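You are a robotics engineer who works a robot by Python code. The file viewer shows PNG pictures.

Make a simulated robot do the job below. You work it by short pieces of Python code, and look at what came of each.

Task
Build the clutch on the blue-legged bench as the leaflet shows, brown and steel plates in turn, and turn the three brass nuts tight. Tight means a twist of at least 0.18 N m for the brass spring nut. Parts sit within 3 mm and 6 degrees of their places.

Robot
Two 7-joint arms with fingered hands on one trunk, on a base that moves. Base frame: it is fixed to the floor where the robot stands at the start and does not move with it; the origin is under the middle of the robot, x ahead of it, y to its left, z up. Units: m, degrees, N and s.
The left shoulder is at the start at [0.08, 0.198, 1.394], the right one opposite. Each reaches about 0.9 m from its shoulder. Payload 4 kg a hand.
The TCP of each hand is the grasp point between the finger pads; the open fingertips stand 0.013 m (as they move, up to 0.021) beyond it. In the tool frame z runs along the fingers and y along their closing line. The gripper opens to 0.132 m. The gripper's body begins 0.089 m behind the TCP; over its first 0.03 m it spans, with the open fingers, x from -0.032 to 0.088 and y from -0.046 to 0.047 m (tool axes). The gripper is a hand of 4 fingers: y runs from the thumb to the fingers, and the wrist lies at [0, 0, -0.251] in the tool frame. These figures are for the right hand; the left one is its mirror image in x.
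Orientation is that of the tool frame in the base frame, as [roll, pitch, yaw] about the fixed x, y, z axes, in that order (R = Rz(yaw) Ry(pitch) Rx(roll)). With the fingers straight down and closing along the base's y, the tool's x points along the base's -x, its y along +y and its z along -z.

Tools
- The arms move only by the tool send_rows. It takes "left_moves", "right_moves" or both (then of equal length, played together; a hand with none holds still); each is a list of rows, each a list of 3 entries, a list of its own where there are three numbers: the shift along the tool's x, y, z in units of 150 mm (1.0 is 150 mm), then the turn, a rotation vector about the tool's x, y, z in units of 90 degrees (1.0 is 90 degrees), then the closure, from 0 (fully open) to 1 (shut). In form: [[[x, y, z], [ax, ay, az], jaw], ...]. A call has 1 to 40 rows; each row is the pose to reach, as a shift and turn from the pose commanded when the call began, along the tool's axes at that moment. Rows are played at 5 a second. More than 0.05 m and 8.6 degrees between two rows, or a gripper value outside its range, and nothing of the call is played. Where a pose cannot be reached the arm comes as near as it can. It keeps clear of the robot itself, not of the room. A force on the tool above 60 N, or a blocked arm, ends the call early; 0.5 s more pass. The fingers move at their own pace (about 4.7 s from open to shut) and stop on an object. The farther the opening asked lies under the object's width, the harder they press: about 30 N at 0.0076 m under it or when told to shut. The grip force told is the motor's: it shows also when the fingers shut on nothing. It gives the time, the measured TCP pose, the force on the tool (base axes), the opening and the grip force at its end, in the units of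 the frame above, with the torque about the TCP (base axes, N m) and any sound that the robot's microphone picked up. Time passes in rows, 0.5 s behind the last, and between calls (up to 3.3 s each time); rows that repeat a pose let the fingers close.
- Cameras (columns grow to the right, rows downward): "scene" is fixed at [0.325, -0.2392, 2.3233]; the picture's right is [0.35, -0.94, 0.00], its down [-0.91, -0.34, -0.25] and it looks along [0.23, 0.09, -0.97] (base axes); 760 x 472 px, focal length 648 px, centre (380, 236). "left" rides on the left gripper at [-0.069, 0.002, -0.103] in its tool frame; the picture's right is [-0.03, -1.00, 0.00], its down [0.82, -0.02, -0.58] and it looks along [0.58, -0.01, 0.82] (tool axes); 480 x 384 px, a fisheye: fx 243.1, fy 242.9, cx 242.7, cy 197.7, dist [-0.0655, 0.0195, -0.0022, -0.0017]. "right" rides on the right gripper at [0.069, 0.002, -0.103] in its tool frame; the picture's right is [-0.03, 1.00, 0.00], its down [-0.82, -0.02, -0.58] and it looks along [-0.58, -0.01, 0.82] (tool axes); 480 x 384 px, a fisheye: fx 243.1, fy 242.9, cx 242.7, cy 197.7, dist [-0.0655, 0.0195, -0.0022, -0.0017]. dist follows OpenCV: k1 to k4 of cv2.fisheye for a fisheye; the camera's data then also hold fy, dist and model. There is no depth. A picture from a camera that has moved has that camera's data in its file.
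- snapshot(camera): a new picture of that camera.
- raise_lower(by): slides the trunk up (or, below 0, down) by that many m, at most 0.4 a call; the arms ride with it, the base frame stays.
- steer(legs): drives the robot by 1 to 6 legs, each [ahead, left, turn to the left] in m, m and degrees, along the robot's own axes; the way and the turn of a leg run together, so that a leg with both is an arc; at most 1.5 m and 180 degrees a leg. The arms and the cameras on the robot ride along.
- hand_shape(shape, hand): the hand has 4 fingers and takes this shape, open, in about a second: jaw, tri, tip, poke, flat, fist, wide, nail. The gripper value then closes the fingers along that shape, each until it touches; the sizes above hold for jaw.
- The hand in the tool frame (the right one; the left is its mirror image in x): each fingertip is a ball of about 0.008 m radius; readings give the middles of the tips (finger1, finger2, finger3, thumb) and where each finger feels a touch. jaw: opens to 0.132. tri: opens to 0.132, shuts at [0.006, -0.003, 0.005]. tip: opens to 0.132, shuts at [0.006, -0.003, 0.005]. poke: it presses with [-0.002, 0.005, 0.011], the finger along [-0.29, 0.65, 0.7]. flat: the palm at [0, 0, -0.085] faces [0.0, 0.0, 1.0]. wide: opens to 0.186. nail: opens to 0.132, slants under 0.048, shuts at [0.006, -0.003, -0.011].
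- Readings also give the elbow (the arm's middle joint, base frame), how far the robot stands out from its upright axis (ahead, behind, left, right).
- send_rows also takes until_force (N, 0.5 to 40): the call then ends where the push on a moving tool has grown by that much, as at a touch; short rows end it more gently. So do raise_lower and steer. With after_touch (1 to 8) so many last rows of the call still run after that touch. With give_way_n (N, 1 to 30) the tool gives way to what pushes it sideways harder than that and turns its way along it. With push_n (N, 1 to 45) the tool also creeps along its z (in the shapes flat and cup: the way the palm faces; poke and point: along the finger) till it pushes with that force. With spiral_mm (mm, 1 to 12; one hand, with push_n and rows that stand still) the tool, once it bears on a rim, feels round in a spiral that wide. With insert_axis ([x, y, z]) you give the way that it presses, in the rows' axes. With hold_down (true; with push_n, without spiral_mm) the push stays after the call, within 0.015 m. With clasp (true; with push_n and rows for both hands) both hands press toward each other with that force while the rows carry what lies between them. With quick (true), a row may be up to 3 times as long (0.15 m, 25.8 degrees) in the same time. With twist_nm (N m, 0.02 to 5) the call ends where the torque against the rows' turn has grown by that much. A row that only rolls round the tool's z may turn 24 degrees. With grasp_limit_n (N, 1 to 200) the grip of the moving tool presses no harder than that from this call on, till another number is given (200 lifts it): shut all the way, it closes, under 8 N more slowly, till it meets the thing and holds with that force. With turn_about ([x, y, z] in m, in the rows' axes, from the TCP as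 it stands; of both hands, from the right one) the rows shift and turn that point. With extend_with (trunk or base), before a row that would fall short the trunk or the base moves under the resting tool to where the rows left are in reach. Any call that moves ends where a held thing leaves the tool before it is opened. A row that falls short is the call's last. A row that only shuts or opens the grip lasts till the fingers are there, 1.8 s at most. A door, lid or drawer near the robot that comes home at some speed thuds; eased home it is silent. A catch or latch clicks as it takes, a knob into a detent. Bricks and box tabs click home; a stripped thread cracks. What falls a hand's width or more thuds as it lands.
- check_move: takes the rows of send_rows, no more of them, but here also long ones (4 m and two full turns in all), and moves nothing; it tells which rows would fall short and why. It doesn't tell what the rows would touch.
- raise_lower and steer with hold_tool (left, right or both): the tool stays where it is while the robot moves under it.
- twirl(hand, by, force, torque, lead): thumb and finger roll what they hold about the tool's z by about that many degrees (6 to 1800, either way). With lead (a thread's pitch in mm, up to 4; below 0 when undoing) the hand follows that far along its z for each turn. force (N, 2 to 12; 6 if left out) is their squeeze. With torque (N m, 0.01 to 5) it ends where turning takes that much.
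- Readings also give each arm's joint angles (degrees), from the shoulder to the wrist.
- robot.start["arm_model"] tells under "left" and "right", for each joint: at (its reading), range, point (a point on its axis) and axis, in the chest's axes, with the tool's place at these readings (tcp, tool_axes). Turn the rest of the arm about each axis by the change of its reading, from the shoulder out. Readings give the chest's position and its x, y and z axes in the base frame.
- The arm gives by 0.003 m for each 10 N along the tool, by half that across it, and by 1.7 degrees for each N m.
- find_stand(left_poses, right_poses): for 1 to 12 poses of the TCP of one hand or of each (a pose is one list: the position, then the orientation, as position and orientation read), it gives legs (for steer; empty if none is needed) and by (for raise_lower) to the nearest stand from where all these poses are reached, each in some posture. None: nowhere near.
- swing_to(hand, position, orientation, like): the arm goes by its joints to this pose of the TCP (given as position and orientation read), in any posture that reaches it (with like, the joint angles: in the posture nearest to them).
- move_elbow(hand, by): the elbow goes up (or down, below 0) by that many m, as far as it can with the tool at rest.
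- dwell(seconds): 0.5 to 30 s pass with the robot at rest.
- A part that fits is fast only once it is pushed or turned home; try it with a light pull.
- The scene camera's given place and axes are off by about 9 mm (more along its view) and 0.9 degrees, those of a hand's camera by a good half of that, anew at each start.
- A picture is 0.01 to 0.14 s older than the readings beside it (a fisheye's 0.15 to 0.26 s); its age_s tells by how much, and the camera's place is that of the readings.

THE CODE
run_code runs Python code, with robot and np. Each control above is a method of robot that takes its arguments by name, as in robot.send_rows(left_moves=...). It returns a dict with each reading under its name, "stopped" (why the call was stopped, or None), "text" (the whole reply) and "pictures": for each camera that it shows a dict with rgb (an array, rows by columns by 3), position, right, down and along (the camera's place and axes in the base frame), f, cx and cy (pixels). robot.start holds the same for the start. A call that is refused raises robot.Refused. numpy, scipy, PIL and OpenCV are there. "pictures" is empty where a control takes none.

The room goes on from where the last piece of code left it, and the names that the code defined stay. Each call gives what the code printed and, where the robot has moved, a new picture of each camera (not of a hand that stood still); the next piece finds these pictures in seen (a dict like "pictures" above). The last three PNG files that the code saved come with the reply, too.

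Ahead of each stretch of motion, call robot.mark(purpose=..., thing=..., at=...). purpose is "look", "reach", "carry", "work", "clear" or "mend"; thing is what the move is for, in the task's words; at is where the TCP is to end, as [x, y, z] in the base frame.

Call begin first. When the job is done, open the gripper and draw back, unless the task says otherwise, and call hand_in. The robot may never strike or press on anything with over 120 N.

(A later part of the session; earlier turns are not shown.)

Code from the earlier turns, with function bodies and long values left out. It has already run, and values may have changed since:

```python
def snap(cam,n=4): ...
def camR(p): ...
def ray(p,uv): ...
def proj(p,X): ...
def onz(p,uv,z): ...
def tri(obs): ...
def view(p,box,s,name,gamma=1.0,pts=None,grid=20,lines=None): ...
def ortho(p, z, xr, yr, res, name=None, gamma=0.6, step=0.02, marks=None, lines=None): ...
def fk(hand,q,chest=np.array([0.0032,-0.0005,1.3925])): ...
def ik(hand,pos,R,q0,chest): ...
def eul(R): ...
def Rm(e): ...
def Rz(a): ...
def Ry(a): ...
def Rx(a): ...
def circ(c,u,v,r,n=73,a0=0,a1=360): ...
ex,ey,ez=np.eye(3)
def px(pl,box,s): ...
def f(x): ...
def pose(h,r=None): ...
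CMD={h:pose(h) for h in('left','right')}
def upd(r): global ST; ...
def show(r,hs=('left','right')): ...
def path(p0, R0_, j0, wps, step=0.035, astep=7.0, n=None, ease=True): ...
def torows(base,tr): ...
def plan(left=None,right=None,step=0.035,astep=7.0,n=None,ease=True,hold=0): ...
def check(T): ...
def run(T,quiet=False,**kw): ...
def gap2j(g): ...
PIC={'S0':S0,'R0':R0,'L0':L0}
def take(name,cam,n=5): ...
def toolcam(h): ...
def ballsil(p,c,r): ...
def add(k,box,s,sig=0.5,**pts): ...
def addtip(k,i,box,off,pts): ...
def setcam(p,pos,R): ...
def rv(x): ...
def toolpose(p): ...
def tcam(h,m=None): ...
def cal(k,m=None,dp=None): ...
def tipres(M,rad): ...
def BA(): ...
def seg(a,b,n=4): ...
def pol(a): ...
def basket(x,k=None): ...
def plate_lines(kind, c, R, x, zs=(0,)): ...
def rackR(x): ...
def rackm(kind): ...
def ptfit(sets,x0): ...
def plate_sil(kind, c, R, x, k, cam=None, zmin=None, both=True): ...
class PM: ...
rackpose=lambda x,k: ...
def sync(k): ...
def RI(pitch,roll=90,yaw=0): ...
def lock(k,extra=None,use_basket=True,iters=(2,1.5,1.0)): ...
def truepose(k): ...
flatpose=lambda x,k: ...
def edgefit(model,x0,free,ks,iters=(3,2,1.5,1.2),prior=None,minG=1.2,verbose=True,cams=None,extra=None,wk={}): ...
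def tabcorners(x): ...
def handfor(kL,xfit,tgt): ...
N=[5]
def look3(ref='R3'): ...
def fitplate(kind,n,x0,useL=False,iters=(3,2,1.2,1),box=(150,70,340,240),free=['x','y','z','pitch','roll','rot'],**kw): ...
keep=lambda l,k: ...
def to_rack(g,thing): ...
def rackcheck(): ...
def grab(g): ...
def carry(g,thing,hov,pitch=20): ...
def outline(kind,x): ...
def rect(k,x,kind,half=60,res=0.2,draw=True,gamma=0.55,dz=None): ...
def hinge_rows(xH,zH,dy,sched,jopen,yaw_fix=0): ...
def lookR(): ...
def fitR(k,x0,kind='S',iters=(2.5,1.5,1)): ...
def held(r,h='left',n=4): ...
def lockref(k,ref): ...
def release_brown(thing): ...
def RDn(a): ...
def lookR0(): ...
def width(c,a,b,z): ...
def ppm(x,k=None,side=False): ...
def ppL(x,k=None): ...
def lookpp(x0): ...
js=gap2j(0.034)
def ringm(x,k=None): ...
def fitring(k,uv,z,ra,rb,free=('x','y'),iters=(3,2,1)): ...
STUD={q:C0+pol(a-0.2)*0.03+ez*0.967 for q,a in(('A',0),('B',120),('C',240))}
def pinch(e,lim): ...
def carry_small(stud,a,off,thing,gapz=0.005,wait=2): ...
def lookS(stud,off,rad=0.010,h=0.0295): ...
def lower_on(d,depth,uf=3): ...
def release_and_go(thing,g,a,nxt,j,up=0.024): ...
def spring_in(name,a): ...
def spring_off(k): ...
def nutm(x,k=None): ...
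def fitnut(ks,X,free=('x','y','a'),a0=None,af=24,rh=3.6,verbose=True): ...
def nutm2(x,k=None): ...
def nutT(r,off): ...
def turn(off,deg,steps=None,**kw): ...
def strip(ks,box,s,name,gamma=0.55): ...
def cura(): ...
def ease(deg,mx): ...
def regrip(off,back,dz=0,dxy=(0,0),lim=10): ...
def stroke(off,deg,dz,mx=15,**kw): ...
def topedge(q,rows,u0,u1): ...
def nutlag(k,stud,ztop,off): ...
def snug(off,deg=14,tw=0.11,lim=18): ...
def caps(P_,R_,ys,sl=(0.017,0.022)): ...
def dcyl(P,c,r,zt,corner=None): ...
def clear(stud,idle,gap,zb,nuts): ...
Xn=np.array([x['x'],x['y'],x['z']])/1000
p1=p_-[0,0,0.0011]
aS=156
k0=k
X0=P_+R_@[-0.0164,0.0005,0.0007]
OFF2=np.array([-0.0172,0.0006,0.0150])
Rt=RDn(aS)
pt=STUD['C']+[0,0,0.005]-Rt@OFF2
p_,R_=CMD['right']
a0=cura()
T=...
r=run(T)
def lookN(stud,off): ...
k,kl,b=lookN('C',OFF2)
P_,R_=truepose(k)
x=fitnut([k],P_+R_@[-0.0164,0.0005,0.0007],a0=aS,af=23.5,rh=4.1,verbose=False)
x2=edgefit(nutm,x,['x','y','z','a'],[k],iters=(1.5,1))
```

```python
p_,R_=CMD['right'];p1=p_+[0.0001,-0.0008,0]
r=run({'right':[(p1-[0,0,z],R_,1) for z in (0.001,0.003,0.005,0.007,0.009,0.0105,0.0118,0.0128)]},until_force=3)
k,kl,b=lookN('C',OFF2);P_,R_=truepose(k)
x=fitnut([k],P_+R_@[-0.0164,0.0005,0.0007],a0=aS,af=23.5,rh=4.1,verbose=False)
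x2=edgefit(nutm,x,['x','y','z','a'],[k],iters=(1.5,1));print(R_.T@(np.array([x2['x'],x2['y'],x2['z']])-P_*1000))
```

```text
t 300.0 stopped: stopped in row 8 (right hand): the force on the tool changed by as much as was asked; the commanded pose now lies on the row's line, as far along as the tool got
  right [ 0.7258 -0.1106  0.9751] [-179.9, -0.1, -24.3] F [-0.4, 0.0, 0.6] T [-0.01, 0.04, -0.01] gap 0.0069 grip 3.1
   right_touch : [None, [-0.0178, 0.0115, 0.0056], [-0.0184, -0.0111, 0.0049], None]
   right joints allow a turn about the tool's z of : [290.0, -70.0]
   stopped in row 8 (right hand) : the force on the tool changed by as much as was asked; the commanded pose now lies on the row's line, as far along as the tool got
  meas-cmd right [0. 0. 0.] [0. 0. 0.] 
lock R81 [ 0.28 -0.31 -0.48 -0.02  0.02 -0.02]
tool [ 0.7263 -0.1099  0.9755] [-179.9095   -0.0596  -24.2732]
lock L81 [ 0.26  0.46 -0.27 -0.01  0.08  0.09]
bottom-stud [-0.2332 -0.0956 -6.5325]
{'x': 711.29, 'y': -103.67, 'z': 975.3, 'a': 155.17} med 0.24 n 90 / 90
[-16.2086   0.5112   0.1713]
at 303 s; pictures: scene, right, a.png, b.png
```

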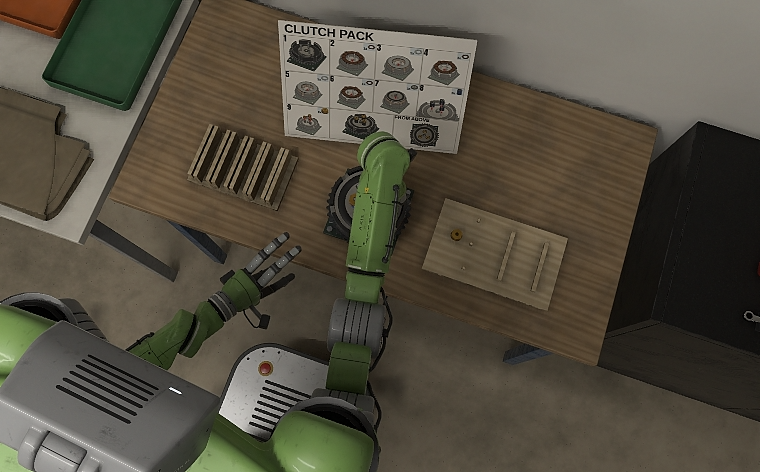

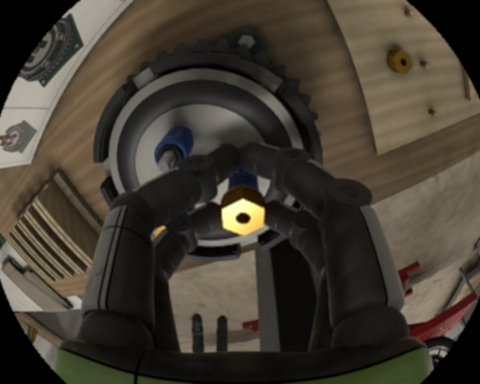

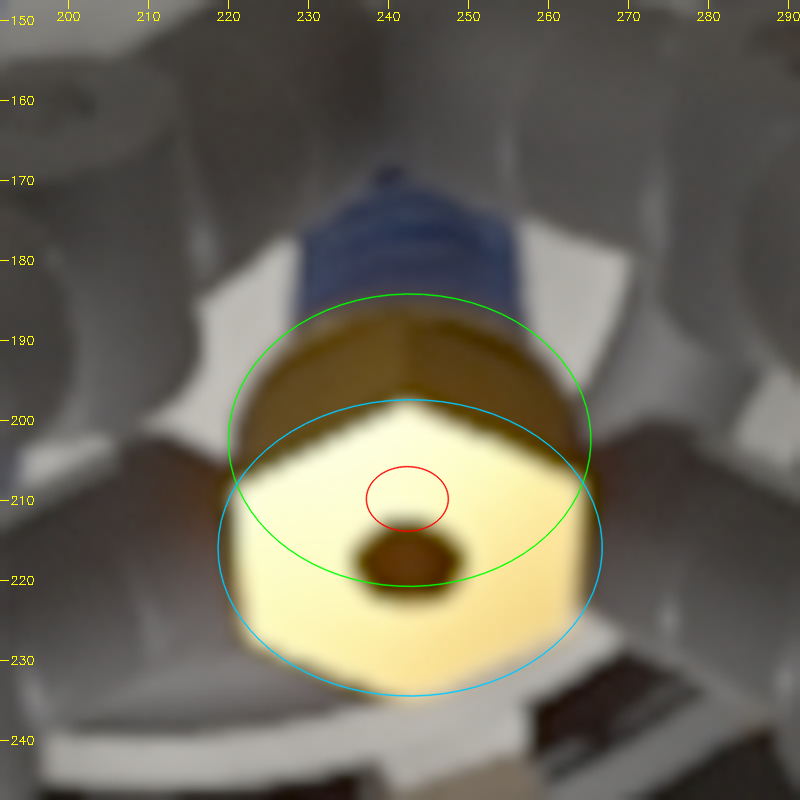

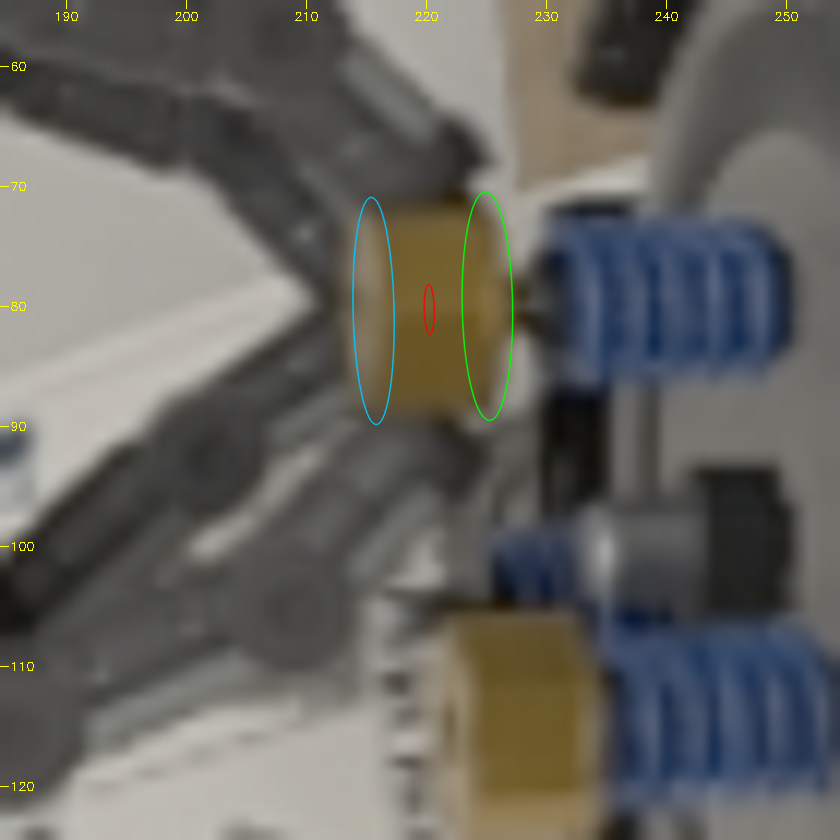

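```python
CMD['right']=(np.array([p1[0],p1[1],0.9750]),RDn(aS))
pe=STUD['C']-RDn(-24)@OFF2;pe[2]=0.974
robot.mark(purpose='work',thing='second brass nut',at=pe.tolist())
r=turn(OFF2,180,steps=np.linspace(0,180,22)[1:],push_n=2.5,twist_nm=0.3,grasp_limit_n=10)
k,kl,b=lookN('C',OFF2)
def nutlag(k,stud,ztop,af=23.5):
    P_,R_=truepose(k);a=(eul(R_)[2]%360)-180
    X=np.array([STUD[stud][0],STUD[stud][1],ztop])
    x=fitnut([k],X,af=af,rh=4.1,verbose=False)
    x=edgefit(nutm,x,['x','y','z','a'],[k],iters=(1.5,1),verbose=False)
    d=(x['a']-a+30)%60-30;Xn=np.array([x['x'],x['y'],x['z']])/1000
    cp=cal(k)['position'];v=Xn-cp;s=((STUD[stud]-cp)[:2]@v[:2])/(v[:2]@v[:2]);Xa=cp+s*v
    print('  nut-stud',((Xn-STUD[stud])*1000).round(2),'on axis',((Xa-STUD[stud])*1000).round(2),'corner',round(x['a']%60,1),'lag',round(d,1),'in tool',(R_.T@(Xa-P_)*1000).round(2));return d,x
nutlag('R81','C',0.974);d,x=nutlag(k,'C',0.9735)
strip(['L81',kl],(203,62,243,100),14,'b.png')
```

```text
t 307.4 stopped: None
  right [ 0.6936 -0.0971  0.9745] [179.7, 0.1, 155.8] F [0.4, 1.2, 2.7] T [0.01, -0.06, 0.07] gap 0.0076 grip 3.0
   right_touch : [None, [-0.0188, 0.0126, 0.0049], [-0.0184, -0.0111, 0.0051], None]
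   right joints allow a turn about the tool's z of : [110.0, -260.0]
  twist about nut 0.048 meas-cmd [-1.1524  0.4805  0.    ]
lock R82 [ 0.94  0.51 -1.01  0.01  0.04 -0.32]
tool [ 0.6943 -0.0962  0.9735] [179.7502   0.073  155.5357]
lock L82 [-0.07  0.77 -0.33 -0.02  0.03  0.07]
bottom-stud [-0.4082  0.5135 -8.4713]
  nut-stud [ 0.7  -0.44  8.31] on axis [-0.04 -0.09  7.33] corner 35.2 lag -0.5 in tool [-17.01   0.49   1.14]
  nut-stud [0.64 0.56 6.85] on axis [0.33 0.71 7.24] corner 42.5 lag 7.0 in tool [-17.81   1.15  -0.71]
at 310 s; pictures: scene, right, a.png, b.png
```

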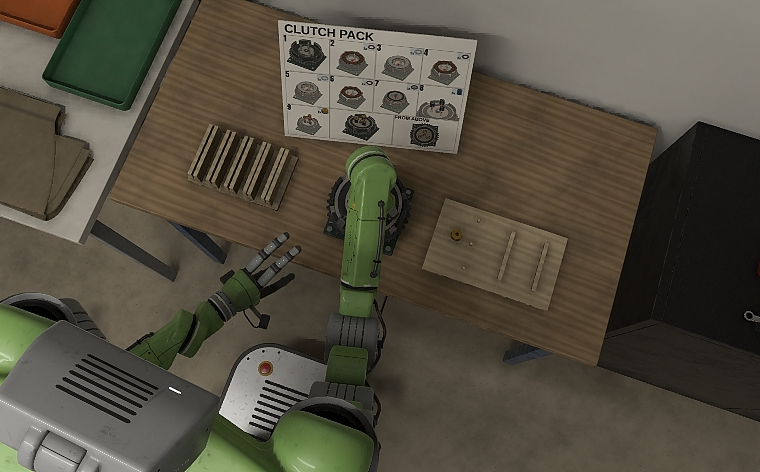

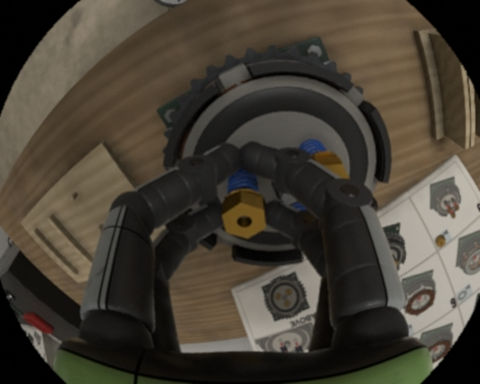

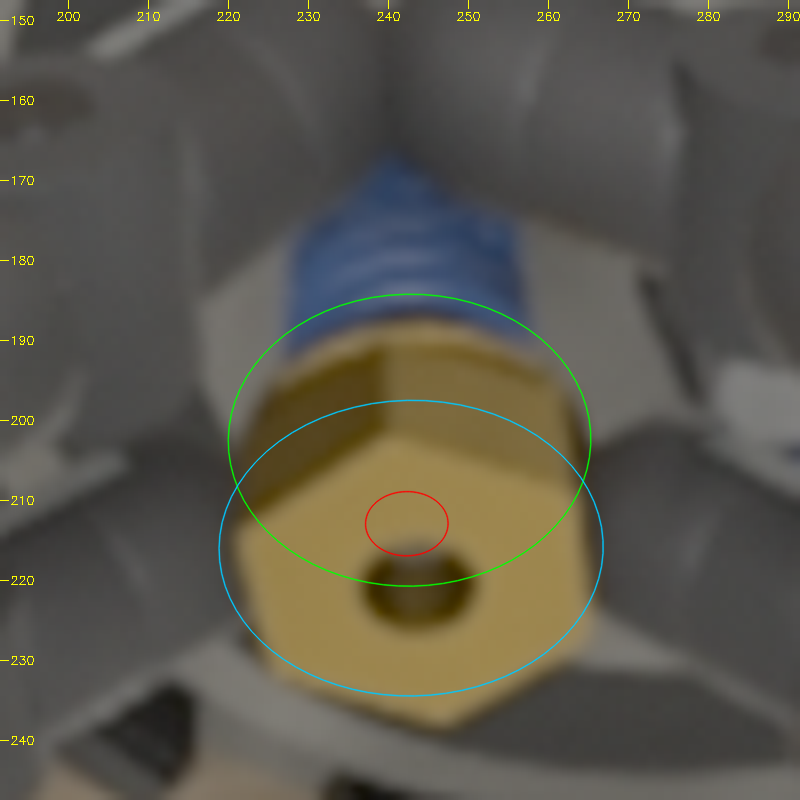

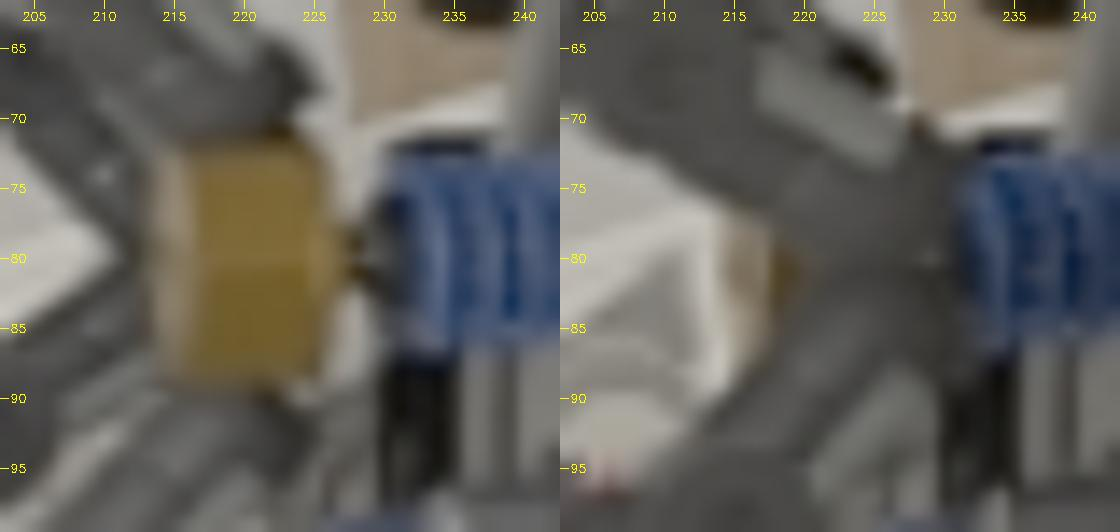

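```python
def cycle(off,a1,a2,z1,dz=0.0006,jc=1.0,lift=0.003,mx=16,dxy=(0,0),ge=0.028,gm=0.032,**kw):
    p_,R_=CMD['right'];c=p_+R_@off;a=cura();z0=p_[2];back=a1-a;T=[(p_,R_,gap2j(ge))]
    def P(aa,z,f=1):
        q=c+f*np.array([dxy[0],dxy[1],0])-RDn(aa)@off;q[2]=z;return q
    for t in ease(back,23):
        f=t/back;T.append((P(a+t,z0+(z1-z0)*f+lift*min(1,t/25,(back-t)/25),f),RDn(a+t),gap2j(gm if back-t>15 else ge)))
    T.append((T[-1][0],T[-1][1],jc))
    T+=[(P(a1-t,z1-dz*t/(a1-a2)),RDn(a1-t),jc) for t in ease(a1-a2,mx)]
    r=run({'right':T},quick=True,**kw)
    if r['stopped'] is not None:
        an=cura();CMD['right']=(P(an,z1-dz*(a1-an)/(a1-a2)),RDn(an))
    print('  twist about nut %.3f'%nutT(r,off),'a',round(cura(),1));return r
CMD['right'][0][2]=0.973
OFF2b=np.array([-0.0178,0.0002,0.005])
c=CMD['right'][0]+CMD['right'][1]@OFF2b;print((c-STUD['C'])*1000)
r=cycle(OFF2b,156+d*0.5,-25,0.9738,jc=gap2j(0.013),dxy=(STUD['C']-c)[:2]+[0.0002,-0.0008])
k,kl,b=lookN('C',OFF2);d,x=nutlag(k,'C',0.973)
strip(['L82',kl],(203,62,243,100),14,'b.png')
```

```text
[ 0.4854 -1.4095  1.    ]
t 322.7 stopped: None
  right [ 0.694  -0.097   0.9732] [179.9, 0.2, 154.3] F [4.8, 1.0, -1.2] T [0.02, 0.01, 0.02] gap 0.02 grip 9.8
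   right_touch : [None, [-0.019, 0.0136, 0.0037], [-0.0181, -0.0111, 0.0035], None]
   right joints allow a turn about the tool's z of : [110.0, -260.0]
  meas-cmd right [-0.5926 -0.3131  0.    ] [ 0.   -0.22 -0.7 ] 
  twist about nut -0.032 a -25.0
lock R83 [ 0.99  0.62 -0.51  0.01  0.   -0.07]
tool [ 0.695  -0.0963  0.9733] [179.8233   0.2012 154.2217]
lock L83 [-0.25  0.81 -0.82  0.    0.04  0.06]
bottom-stud [ 0.1845 -0.0387 -8.6263]
  nut-stud [0.93 0.04 5.59] on axis [0.2  0.4  6.54] corner 38.8 lag 4.6 in tool [-17.08   1.05  -0.17]
at 325 s; pictures: scene, right, a.png, b.png
```

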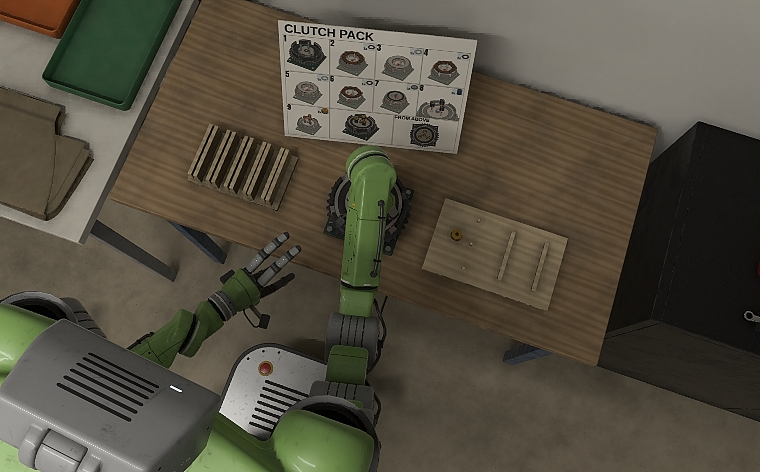

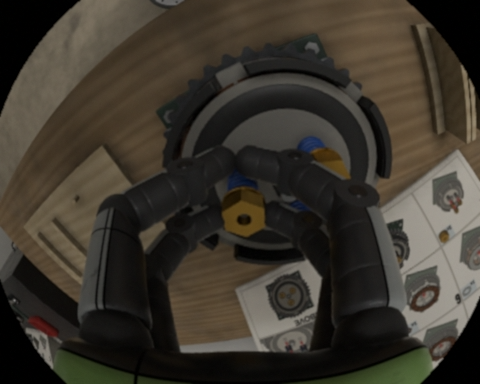

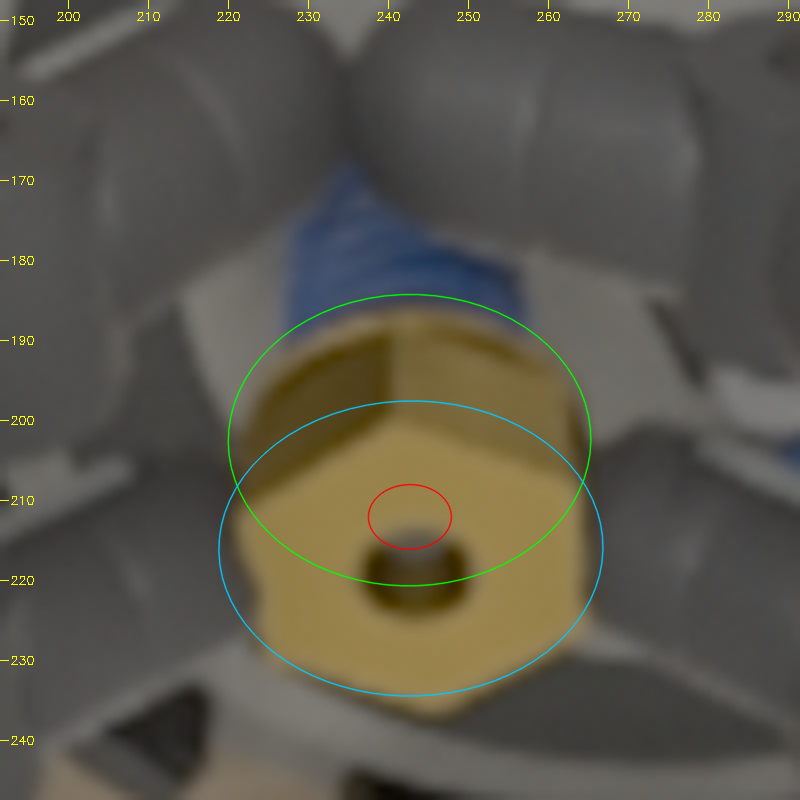

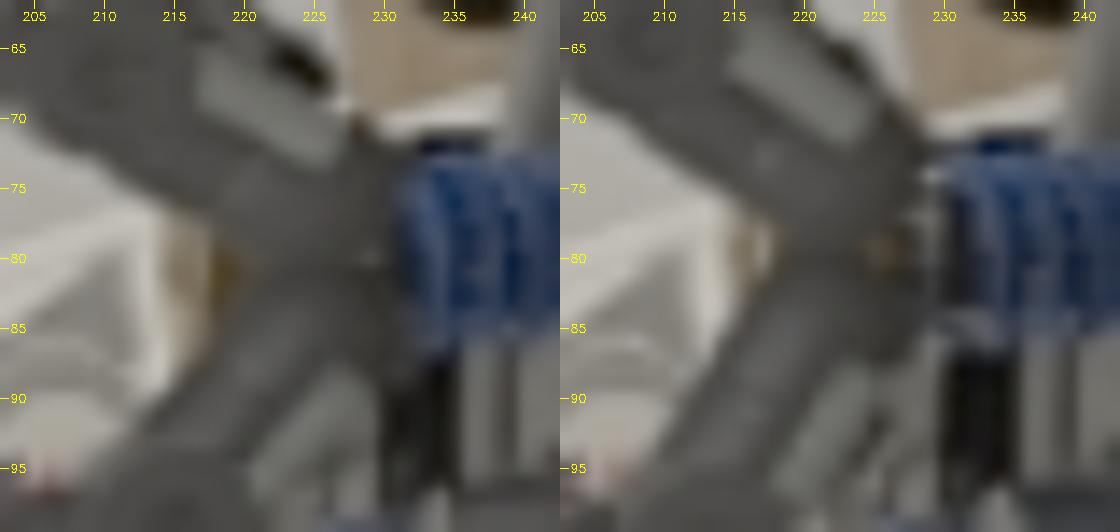

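```python
JC=gap2j(0.013);ZT=0.9730;z1=0.9738;NS=2
OFF2b=np.array([-0.0175,0.0003,0.005])
def quickN(stud,zt):
    N[0]+=1;k='R%d'%N[0];take(k,'right',3);lock(k);return (k,)+nutlag(k,stud,zt)
for i in range(5):
    z1-=0.0004;ZT-=0.00062
    r=cycle(OFF2b,155+min(d,4)*0.75,-25,z1,jc=JC,dxy=(0.0006,0) if i==0 else (0,0));NS+=1
    k,d,x=quickN('C',ZT)
    if r['stopped'] or nutT(r,OFF2b)>0.14 or abs(d)>11: break
print(NS)
k,kl,b=lookN('C',OFF2)
strip(['L83',kl],(203,62,243,100),14,'b.png')
```

```text
t 333.8 stopped: None
  right [ 0.6943 -0.0957  0.9723] [-179.9, 0.1, 154.8] F [1.0, 1.2, -0.3] T [0.01, 0.01, 0.03] gap 0.0175 grip 6.2
   right_touch : [None, [-0.0186, 0.0115, 0.005], [-0.0182, -0.0111, 0.0052], None]
   right joints allow a turn about the tool's z of : [110.0, -260.0]
  meas-cmd right [-0.8926  0.9869 -0.5   ] [-0.13 -0.05 -0.2 ] 
  twist about nut 0.004 a -25.0
lock R84 [ 0.81 -0.16 -1.01  0.04  0.03  0.06]
  nut-stud [0.37 0.02 5.31] on axis [0.08 0.16 5.69] corner 40.3 lag 5.4 in tool [-17.78   0.67  -0.62]
t 340.1 stopped: None
  right [ 0.6953 -0.0967  0.9719] [179.9, 0.0, 154.5] F [-0.1, -0.1, -0.9] T [-0.03, -0.02, 0.04] gap 0.0183 grip 9.9
   right_touch : [None, [-0.0193, 0.0124, 0.0047], [-0.0178, -0.0111, 0.0048], None]
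   right joints allow a turn about the tool's z of : [110.0, -260.0]
  meas-cmd right [ 0.1074 -0.0131 -0.5   ] [ 0.09 -0.04 -0.5 ] 
  twist about nut 0.042 a -25.0
lock R85 [ 0.88  0.46 -0.69  0.02  0.02 -0.03]
  nut-stud [0.87 0.35 5.15] on axis [0.31 0.63 5.87] corner 40.0 lag 5.5 in tool [-17.27   0.78  -1.02]
t 350.7 stopped: None
  right [ 0.6951 -0.0956  0.9721] [-179.8, 0.3, 154.5] F [2.5, -0.3, -0.7] T [0.01, 0.03, 0.04] gap 0.022 grip 10.0
   right_touch : [None, [-0.0191, 0.0125, 0.0046], [-0.018, -0.0109, 0.0038], None]
   right joints allow a turn about the tool's z of : [110.0, -260.0]
  meas-cmd right [-0.0926  1.0869  0.1   ] [-0.31 -0.19 -0.5 ] 
  twist about nut 0.027 a -25.0
lock R86 [ 0.74 -0.32 -1.29 -0.03  0.01 -0.01]
  nut-stud [0.71 0.6  3.95] on axis [0.39 0.77 4.38] corner 39.5 lag 5.0 in tool [-17.23   0.93  -0.04]
t 358.6 stopped: None
  right [ 0.6939 -0.0968  0.9731] [-180.0, 0.4, 154.6] F [2.9, 0.7, 1.3] T [-0.03, -0.08, 0.01] gap 0.0116 grip 0.0
   right_touch : [None, [-0.0186, 0.0124, 0.0072], [-0.0173, -0.011, 0.0063], None]
   right joints allow a turn about the tool's z of : [110.0, -260.0]
  meas-cmd right [-1.2926 -0.1131  1.5   ] [-0.17 -0.36 -0.4 ] 
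  twist about nut -0.022 a -25.0
lock R87 [-0.6  -0.57 -0.83  0.    0.01 -0.01]
  nut-stud [-2.46 -0.18  4.95] on axis [-0.57 -1.13  2.47] corner 39.5 lag 4.9 in tool [-19.47   0.37   3.01]
t 365.4 stopped: None
  right [ 0.6946 -0.0956  0.9715] [179.9, 0.3, 154.9] F [0.0, -0.1, -2.2] T [0.03, 0.03, -0.01] gap 0.0171 grip 7.8
   right_touch : [None, [-0.0189, 0.012, 0.0042], [-0.0183, -0.0119, 0.0052], None]
   right joints allow a turn about the tool's z of : [110.0, -260.0]
  meas-cmd right [-0.5926  1.0869  0.3   ] [-0.04 -0.31 -0.1 ] 
  twist about nut -0.008 a -25.0
lock R88 [ 0.91 -0.18 -1.82 -0.04  0.02 -0.05]
  nut-stud [0.65 0.48 2.92] on axis [0.32 0.65 3.35] corner 42.1 lag 7.2 in tool [-17.5    0.25   0.53]
7
lock R89 [ 0.85 -0.16 -1.76 -0.05  0.02 -0.07]
tool [ 0.6949 -0.0954  0.9708] [-179.978     0.3291  154.8965]
lock L89 [ 0.08  0.   -0.34 -0.04  0.02  0.04]
bottom-stud [  0.2083   1.0639 -11.0637]
at 365 s; pictures: scene, a.png, b.png
```

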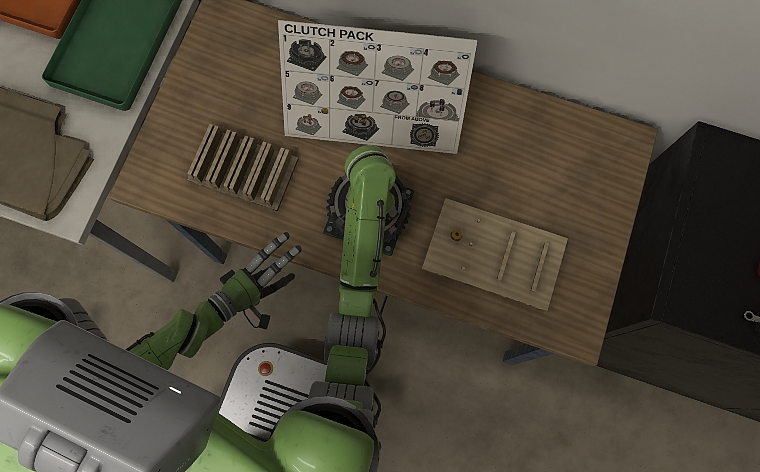

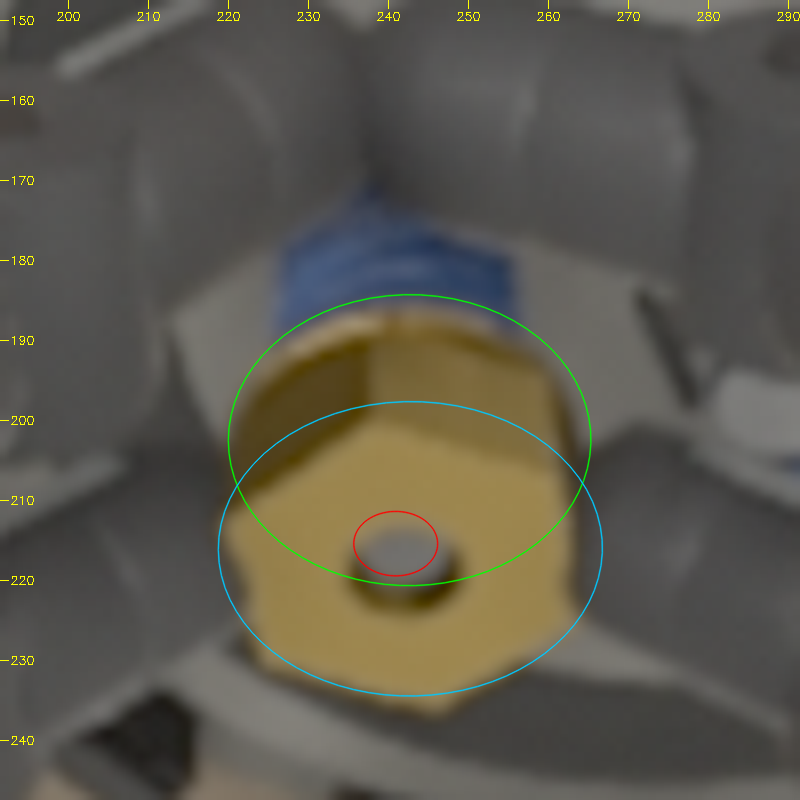

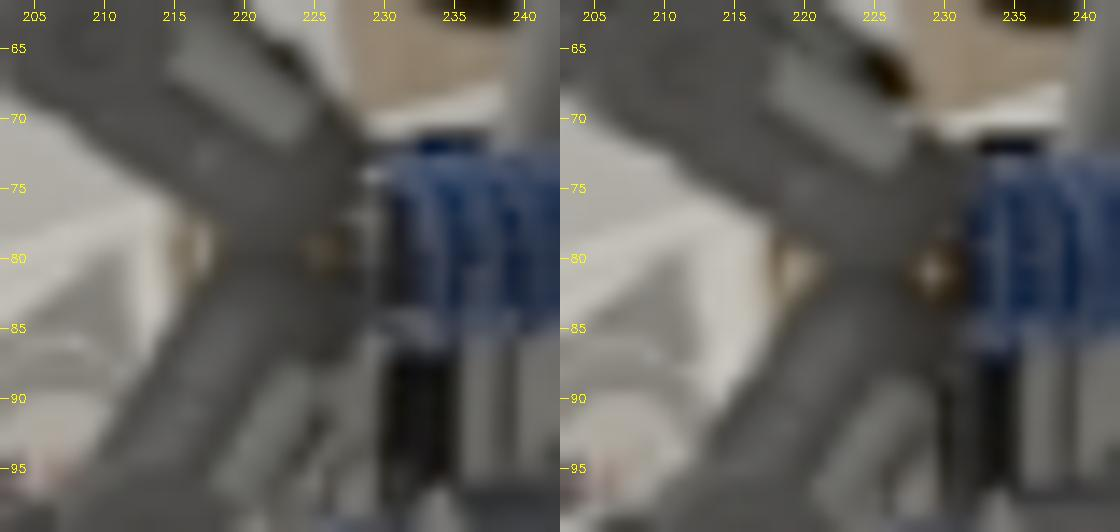

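```python
def regrip2(off,a1,z1,jc,lim,lift=0.003,dxy=(0,0),ge=0.028,gm=0.032):
    p_,R_=CMD['right'];c=p_+R_@off;a=cura();z0=p_[2];back=a1-a;T=[(p_,R_,gap2j(ge))]
    for t in ease(back,23):
        f=t/back;q=c+f*np.array([dxy[0],dxy[1],0])-RDn(a+t)@off;q[2]=z0+(z1-z0)*f+lift*min(1,t/25,(back-t)/25)
        T.append((q,RDn(a+t),gap2j(gm if back-t>15 else ge)))
    T.append((T[-1][0],T[-1][1],jc))
    r=run({'right':T},quiet=True,quick=True,grasp_limit_n=lim)
    print('regrip t',r['time_s'],r['stopped'],'F',r['right_ft_force'],'T',r['right_ft_torque'],'grip',r['right_gripper_force'],r.get('right_touch'));return r
def stroke2(off,deg,dz,jc,mx=10,**kw):
    p_,R_=CMD['right'];c=p_+R_@off;a=cura()
    T=[(c-[0,0,dz*t/deg]-RDn(a-t)@off,RDn(a-t),jc) for t in ease(deg,mx)]
    if mx>8.5: kw['quick']=True
    r=run({'right':T},**kw)
    if r['stopped'] is not None:
        an=cura();CMD['right']=(c-[0,0,dz*(a-an)/deg]-RDn(an)@off,RDn(an))
    print('  twist about nut %.3f'%nutT(r,off),'a',round(cura(),1));return r
for i in range(2):
    z1-=0.0004;ZT-=0.0006
    a1=155+min(d,4)*0.75
    r=regrip2(OFF2b,a1,z1,JC,13)
    if r['stopped']: break
    r=stroke2(OFF2b,a1+25,0.0006,JC,mx=12 if i==0 else 9,twist_nm=0.26);NS+=1
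    k,d,x=quickN('C',ZT)
    if r['stopped'] or nutT(r,OFF2b)>0.12 or abs(d)>11: break
print(NS)
k,kl,b=lookN('C',OFF2)
strip(['L89',kl],(203,62,253,130),10,'b.png')
```

```text
regrip t 370.3 None F [0.4, 0.6, -0.5] T [-0.01, 0.03, -0.02] grip 11.6 [None, [-0.0184, 0.0123, 0.005], [-0.0173, -0.0107, 0.0047], None]
t 374.3 stopped: None
  right [ 0.6935 -0.097   0.9717] [-179.8, 0.0, 154.6] F [0.2, -2.4, 0.7] T [0.01, -0.01, -0.02] gap 0.0207 grip 11.8
   right_touch : [None, [-0.0191, 0.0127, 0.0036], [-0.0176, -0.0116, 0.0054], None]
   right joints allow a turn about the tool's z of : [110.0, -260.0]
  meas-cmd right [-1.6926 -0.3131  0.9   ] [-0.18  0.09 -0.4 ] 
  twist about nut 0.017 a -25.0
lock R90 [ 1.15  0.31 -1.   -0.02  0.   -0.07]
  nut-stud [0.53 0.38 2.5 ] on axis [0.26 0.52 2.87] corner 42.9 lag 8.2 in tool [-17.61   0.88   1.35]
regrip t 382.5 None F [-0.4, 0.1, -0.1] T [0.0, 0.01, -0.01] grip 3.1 [None, [-0.0196, 0.011, 0.0039], [-0.0182, -0.0112, 0.0039], None]
t 387.9 stopped: None
  right [ 0.6941 -0.0968  0.9717] [179.7, 0.1, 154.6] F [2.8, -0.5, 0.2] T [0.01, 0.01, -0.05] gap 0.0202 grip 12.9
   right_touch : [None, [-0.0166, 0.0131, 0.0043], [-0.0185, -0.0118, 0.0043], None]
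   right joints allow a turn about the tool's z of : [110.0, -260.0]
  meas-cmd right [-1.0926 -0.1131  1.3   ] [ 0.23 -0.22 -0.4 ] 
  twist about nut -0.062 a -25.0
lock R91 [ 0.95  0.05 -0.67 -0.01  0.03 -0.02]
  nut-stud [0.32 0.29 2.21] on axis [0.18 0.36 2.39] corner 13.3 lag -21.3 in tool [-17.23   0.8    1.42]
9
lock R92 [ 1.02  0.5  -1.74  0.03  0.03 -0.02]
tool [ 0.6949 -0.0961  0.9706] [179.7156   0.051  154.641 ]
lock L92 [ 0.23  0.23 -0.43 -0.03  0.06  0.07]
bottom-stud [  0.183    0.3346 -11.3696]
at 391 s; pictures: scene, a.png, b.png
```

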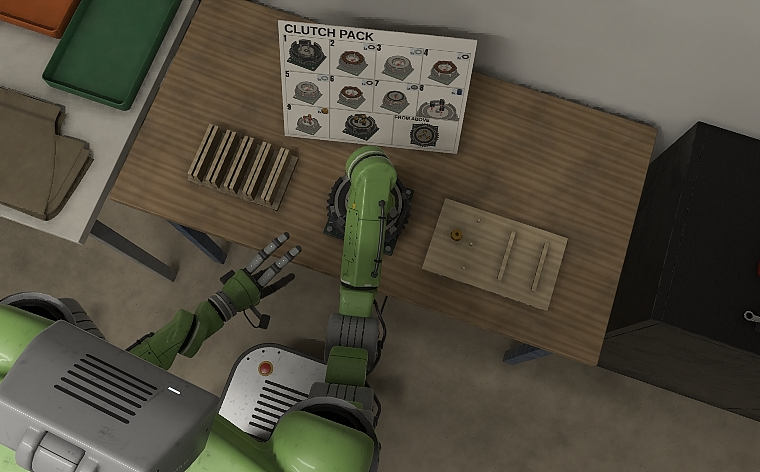

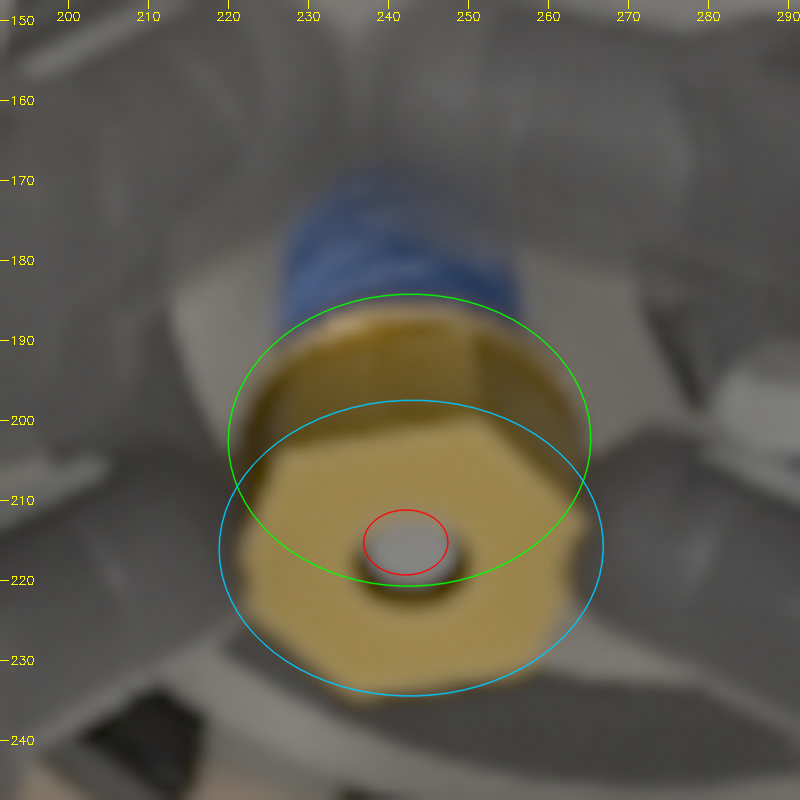

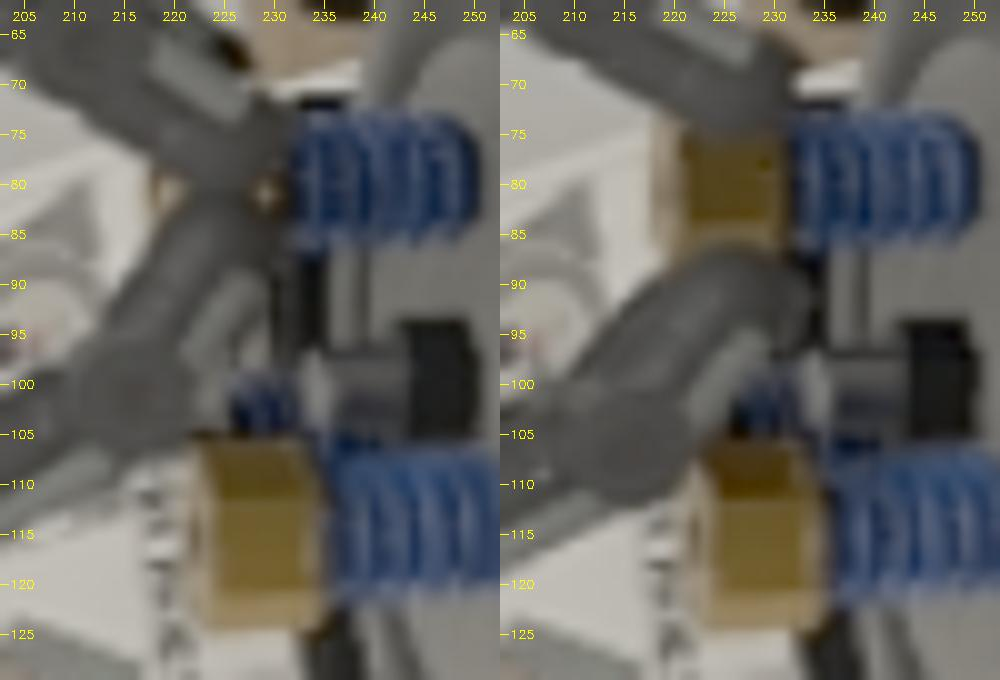

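```python
def clear2(p,R,gap,nuts,skip=None):
    P=[]
    for xx in(0.018,-0.018):
        for s in(1,-1):
            a_=np.array([xx,s*(gap/2+0.008),0.005]);b_=a_+[0,s*0.0145,-0.0145];e_=b_+[0,s*0.015,-0.028]
            P+=[a_+(b_-a_)*t for t in np.linspace(0,1,10)]+[b_+(e_-b_)*t for t in np.linspace(0,1,5)]
    P=p+np.array(P)@R.T;o={}
    for s in STUD:
        v=[dcyl(P,STUD[s],0.0035,0.967).min(),dcyl(P,STUD[s],0.0098,0.955).min()]
        if s in nuts: v+=[dcyl(P,STUD[s],0.0136,0.9687,nuts[s]).min(),dcyl(P,STUD[s],0.014,0.957).min()]
        o[s]=round(float(min(v)-0.0083)*1000,1)
    return o
p_,R_=CMD['right'];a0=cura();a1=-46.5
ON=np.array([0.0175,0,0.005]);p1=STUD['C']-RDn(a1)@ON;p1[2]=0.9682
T=[(p_,R_,js)]
for f in(0.06,0.22,0.45,0.68,0.87,0.97,1):
    q=p_+(p1-p_)*f;q[2]+=0.004*min(1,f/0.2,(1-f)/0.13)
    T.append((q,RDn(a0+(a1-a0)*min(1,f*1.15)),js))
for q,R,j in T: print(clear2(q,R,0.034,{'B':9.2,'C':13.3}))
print(check({'right':T}))
```

```text
{'A': 17.9, 'B': 0.2, 'C': 3.1}
{'A': 16.8, 'B': -0.1, 'C': 3.3}
{'A': 13.2, 'B': -1.0, 'C': 3.8}
{'A': 9.0, 'B': 0.3, 'C': 5.4}
{'A': 10.5, 'B': 5.5, 'C': 3.1}
{'A': 14.3, 'B': 12.1, 'C': 4.1}
{'A': 10.0, 'B': 14.6, 'C': 4.7}
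{'A': 8.8, 'B': 15.4, 'C': 4.3}
every row is in reach
right fingertips at the last pose, as now bent (base frame): [[0.713, -0.1, 0.969], [0.748, -0.116, 0.965], [0.721, -0.141, 0.964], [0.703, -0.107, 0.968]]
None
at 391 s; pictures: scene
```

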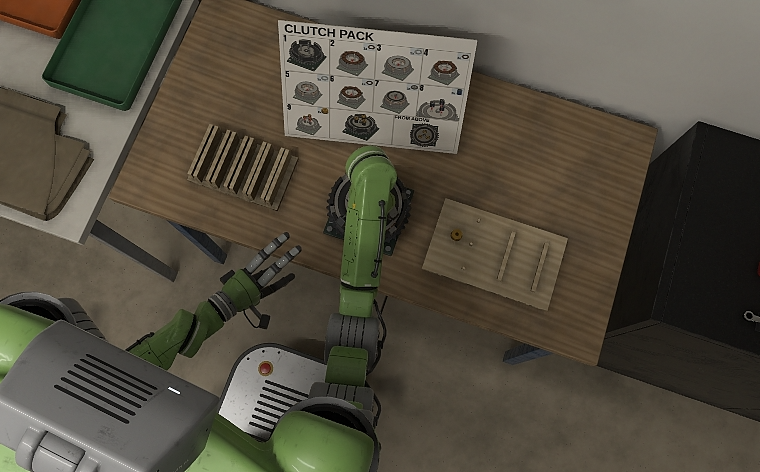

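```python
T=[(p_,R_,gap2j(0.030))]
for f,h,fr in((0.02,0.004,0),(0.18,0.008,0.08),(0.43,0.009,0.36),(0.68,0.008,0.7),(0.88,0.006,0.95),(0.98,0.003,1),(1,0,1)):
    q=p_+(p1-p_)*f;q[2]+=h
    T.append((q,RDn(a0+(a1-a0)*fr),gap2j(0.034 if f>0.1 else 0.030)))
cl=[clear2(q,R,(1-j)*0.132,{'B':9.2,'C':13.3}) for q,R,j in T];print(cl)
assert min(min(c_.values()) for c_ in cl)>0.8
robot.mark(purpose='reach',thing='second brass nut',at=p1.tolist())
r=run({'right':T})
k=lookR();d,x=nutlag(k,'C',0.9687)
strip([k],(200,110,280,195),8,'a.png')
```

```text
[{'A': 18.8, 'B': 1.5, 'C': 1.2}, {'A': 20.3, 'B': 4.0, 'C': 1.4}, {'A': 17.0, 'B': 3.4, 'C': 4.8}, {'A': 12.4, 'B': 2.6, 'C': 6.0}, {'A': 12.5, 'B': 7.3, 'C': 3.4}, {'A': 15.7, 'B': 12.5, 'C': 3.8}, {'A': 11.0, 'B': 15.2, 'C': 4.8}, {'A': 8.8, 'B': 15.4, 'C': 4.3}]
t 393.7 stopped: None
  right [ 0.722  -0.1151  0.9671] [180.0, -0.2, 133.0] F [-0.3, 0.0, -0.2] T [0.0, 0.0, -0.02] gap 0.0338 grip 0.0
   right joints allow a turn about the tool's z of : [80.0, -280.0]
  meas-cmd right [-0.6556  0.8223 -1.1   ] [ 0.15  0.14 -0.5 ] 
lock R93 [-0.12 -0.19  0.91 -0.01  0.02 -0.18]
tool [ 0.7215 -0.1151  0.9699] [-179.9757   -0.1888  132.8514]
  nut-stud [ 0.51 -0.01  1.27] on axis [0.29 0.25 1.93] corner 14.7 lag 1.8 in tool [16.09  0.5   0.97]
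at 394 s; pictures: scene, right, a.png
```

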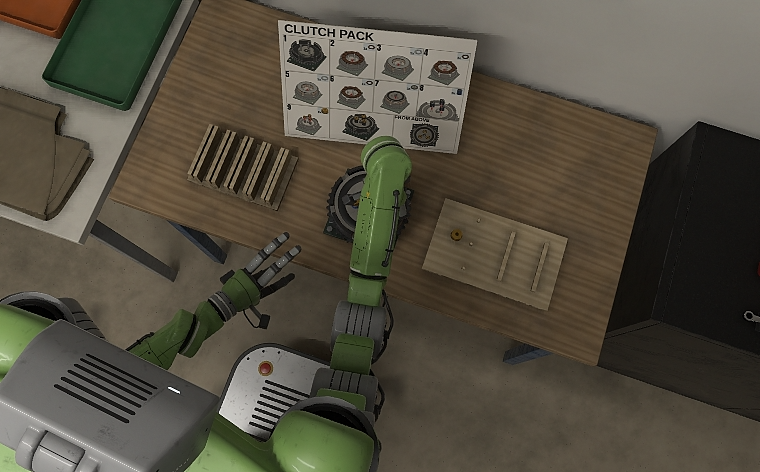

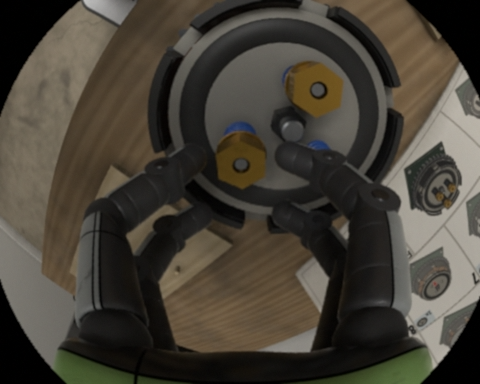

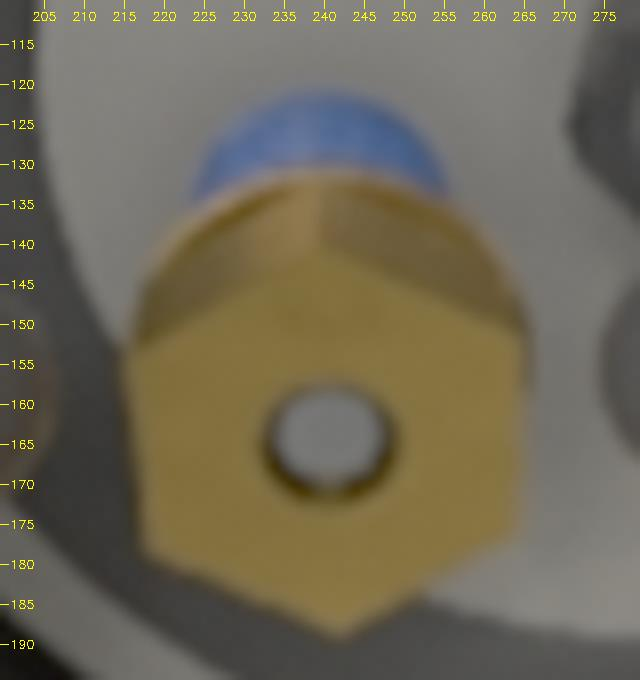

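```python
p_,R_=CMD['right'];p1=p_+R_@[-0.0015,0.0003,0.0012]
robot.mark(purpose='work',thing='second brass nut',at=p1.tolist())
r=run({'right':[(p1,R_,gap2j(0.028)),(p1,R_,1.0)]},grasp_limit_n=16);print('twist',nutT(r,ON))
ON=np.array([0.0176,0.0001,0.005])
r=stroke2(ON,45,0.0001,1.0,mx=3,twist_nm=0.29)
k=lookR();d,x=nutlag(k,'C',0.9687)
strip(['R93',k],(200,110,280,195),8,'a.png')
```

```text
t 395.9 stopped: None
  right [ 0.7236 -0.1163  0.9678] [180.0, -0.1, 133.1] F [0.6, 0.8, 0.2] T [0.01, 0.01, 0.0] gap 0.0137 grip 15.2
   right_touch : [[0.0186, 0.011, 0.0057], None, None, [0.0183, -0.0124, 0.0058]]
   right joints allow a turn about the tool's z of : [80.0, -280.0]
  meas-cmd right [-0.3058  0.5039  0.8   ] [ 0.07  0.07 -0.4 ] 
twist 0.017241103756596172
t 399.6 stopped: stopped in row 9 (right hand): the torque grew by the amount asked; the commanded pose is now the measured one
  right [ 0.7171 -0.1199  0.9686] [-180.0, -0.2, 110.8] F [-0.5, 0.5, 0.0] T [-0.02, 0.01, 0.29] gap 0.0137 grip 16.4
   right_touch : [[0.0169, 0.0122, 0.0051], None, None, [0.0193, -0.0128, 0.0052]]
   right joints allow a turn about the tool's z of : [60.0, -300.0]
   stopped in row 9 (right hand) : the torque grew by the amount asked; the commanded pose is now the measured one
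  meas-cmd right [0. 0. 0.] [0. 0. 0.] 
  twist about nut 0.285 a -69.2
lock R94 [ 0.25 -0.04 -0.97  0.   -0.01 -0.38]
tool [ 0.7172 -0.1195  0.9674] [179.969   -0.1763 110.4525]
  nut-stud [ 0.37 -0.27  1.33] on axis [0.26 0.08 2.04] corner 1.8 lag 11.3 in tool [17.53 -0.21 -1.56]
at 400 s; pictures: scene, right, a.png
```

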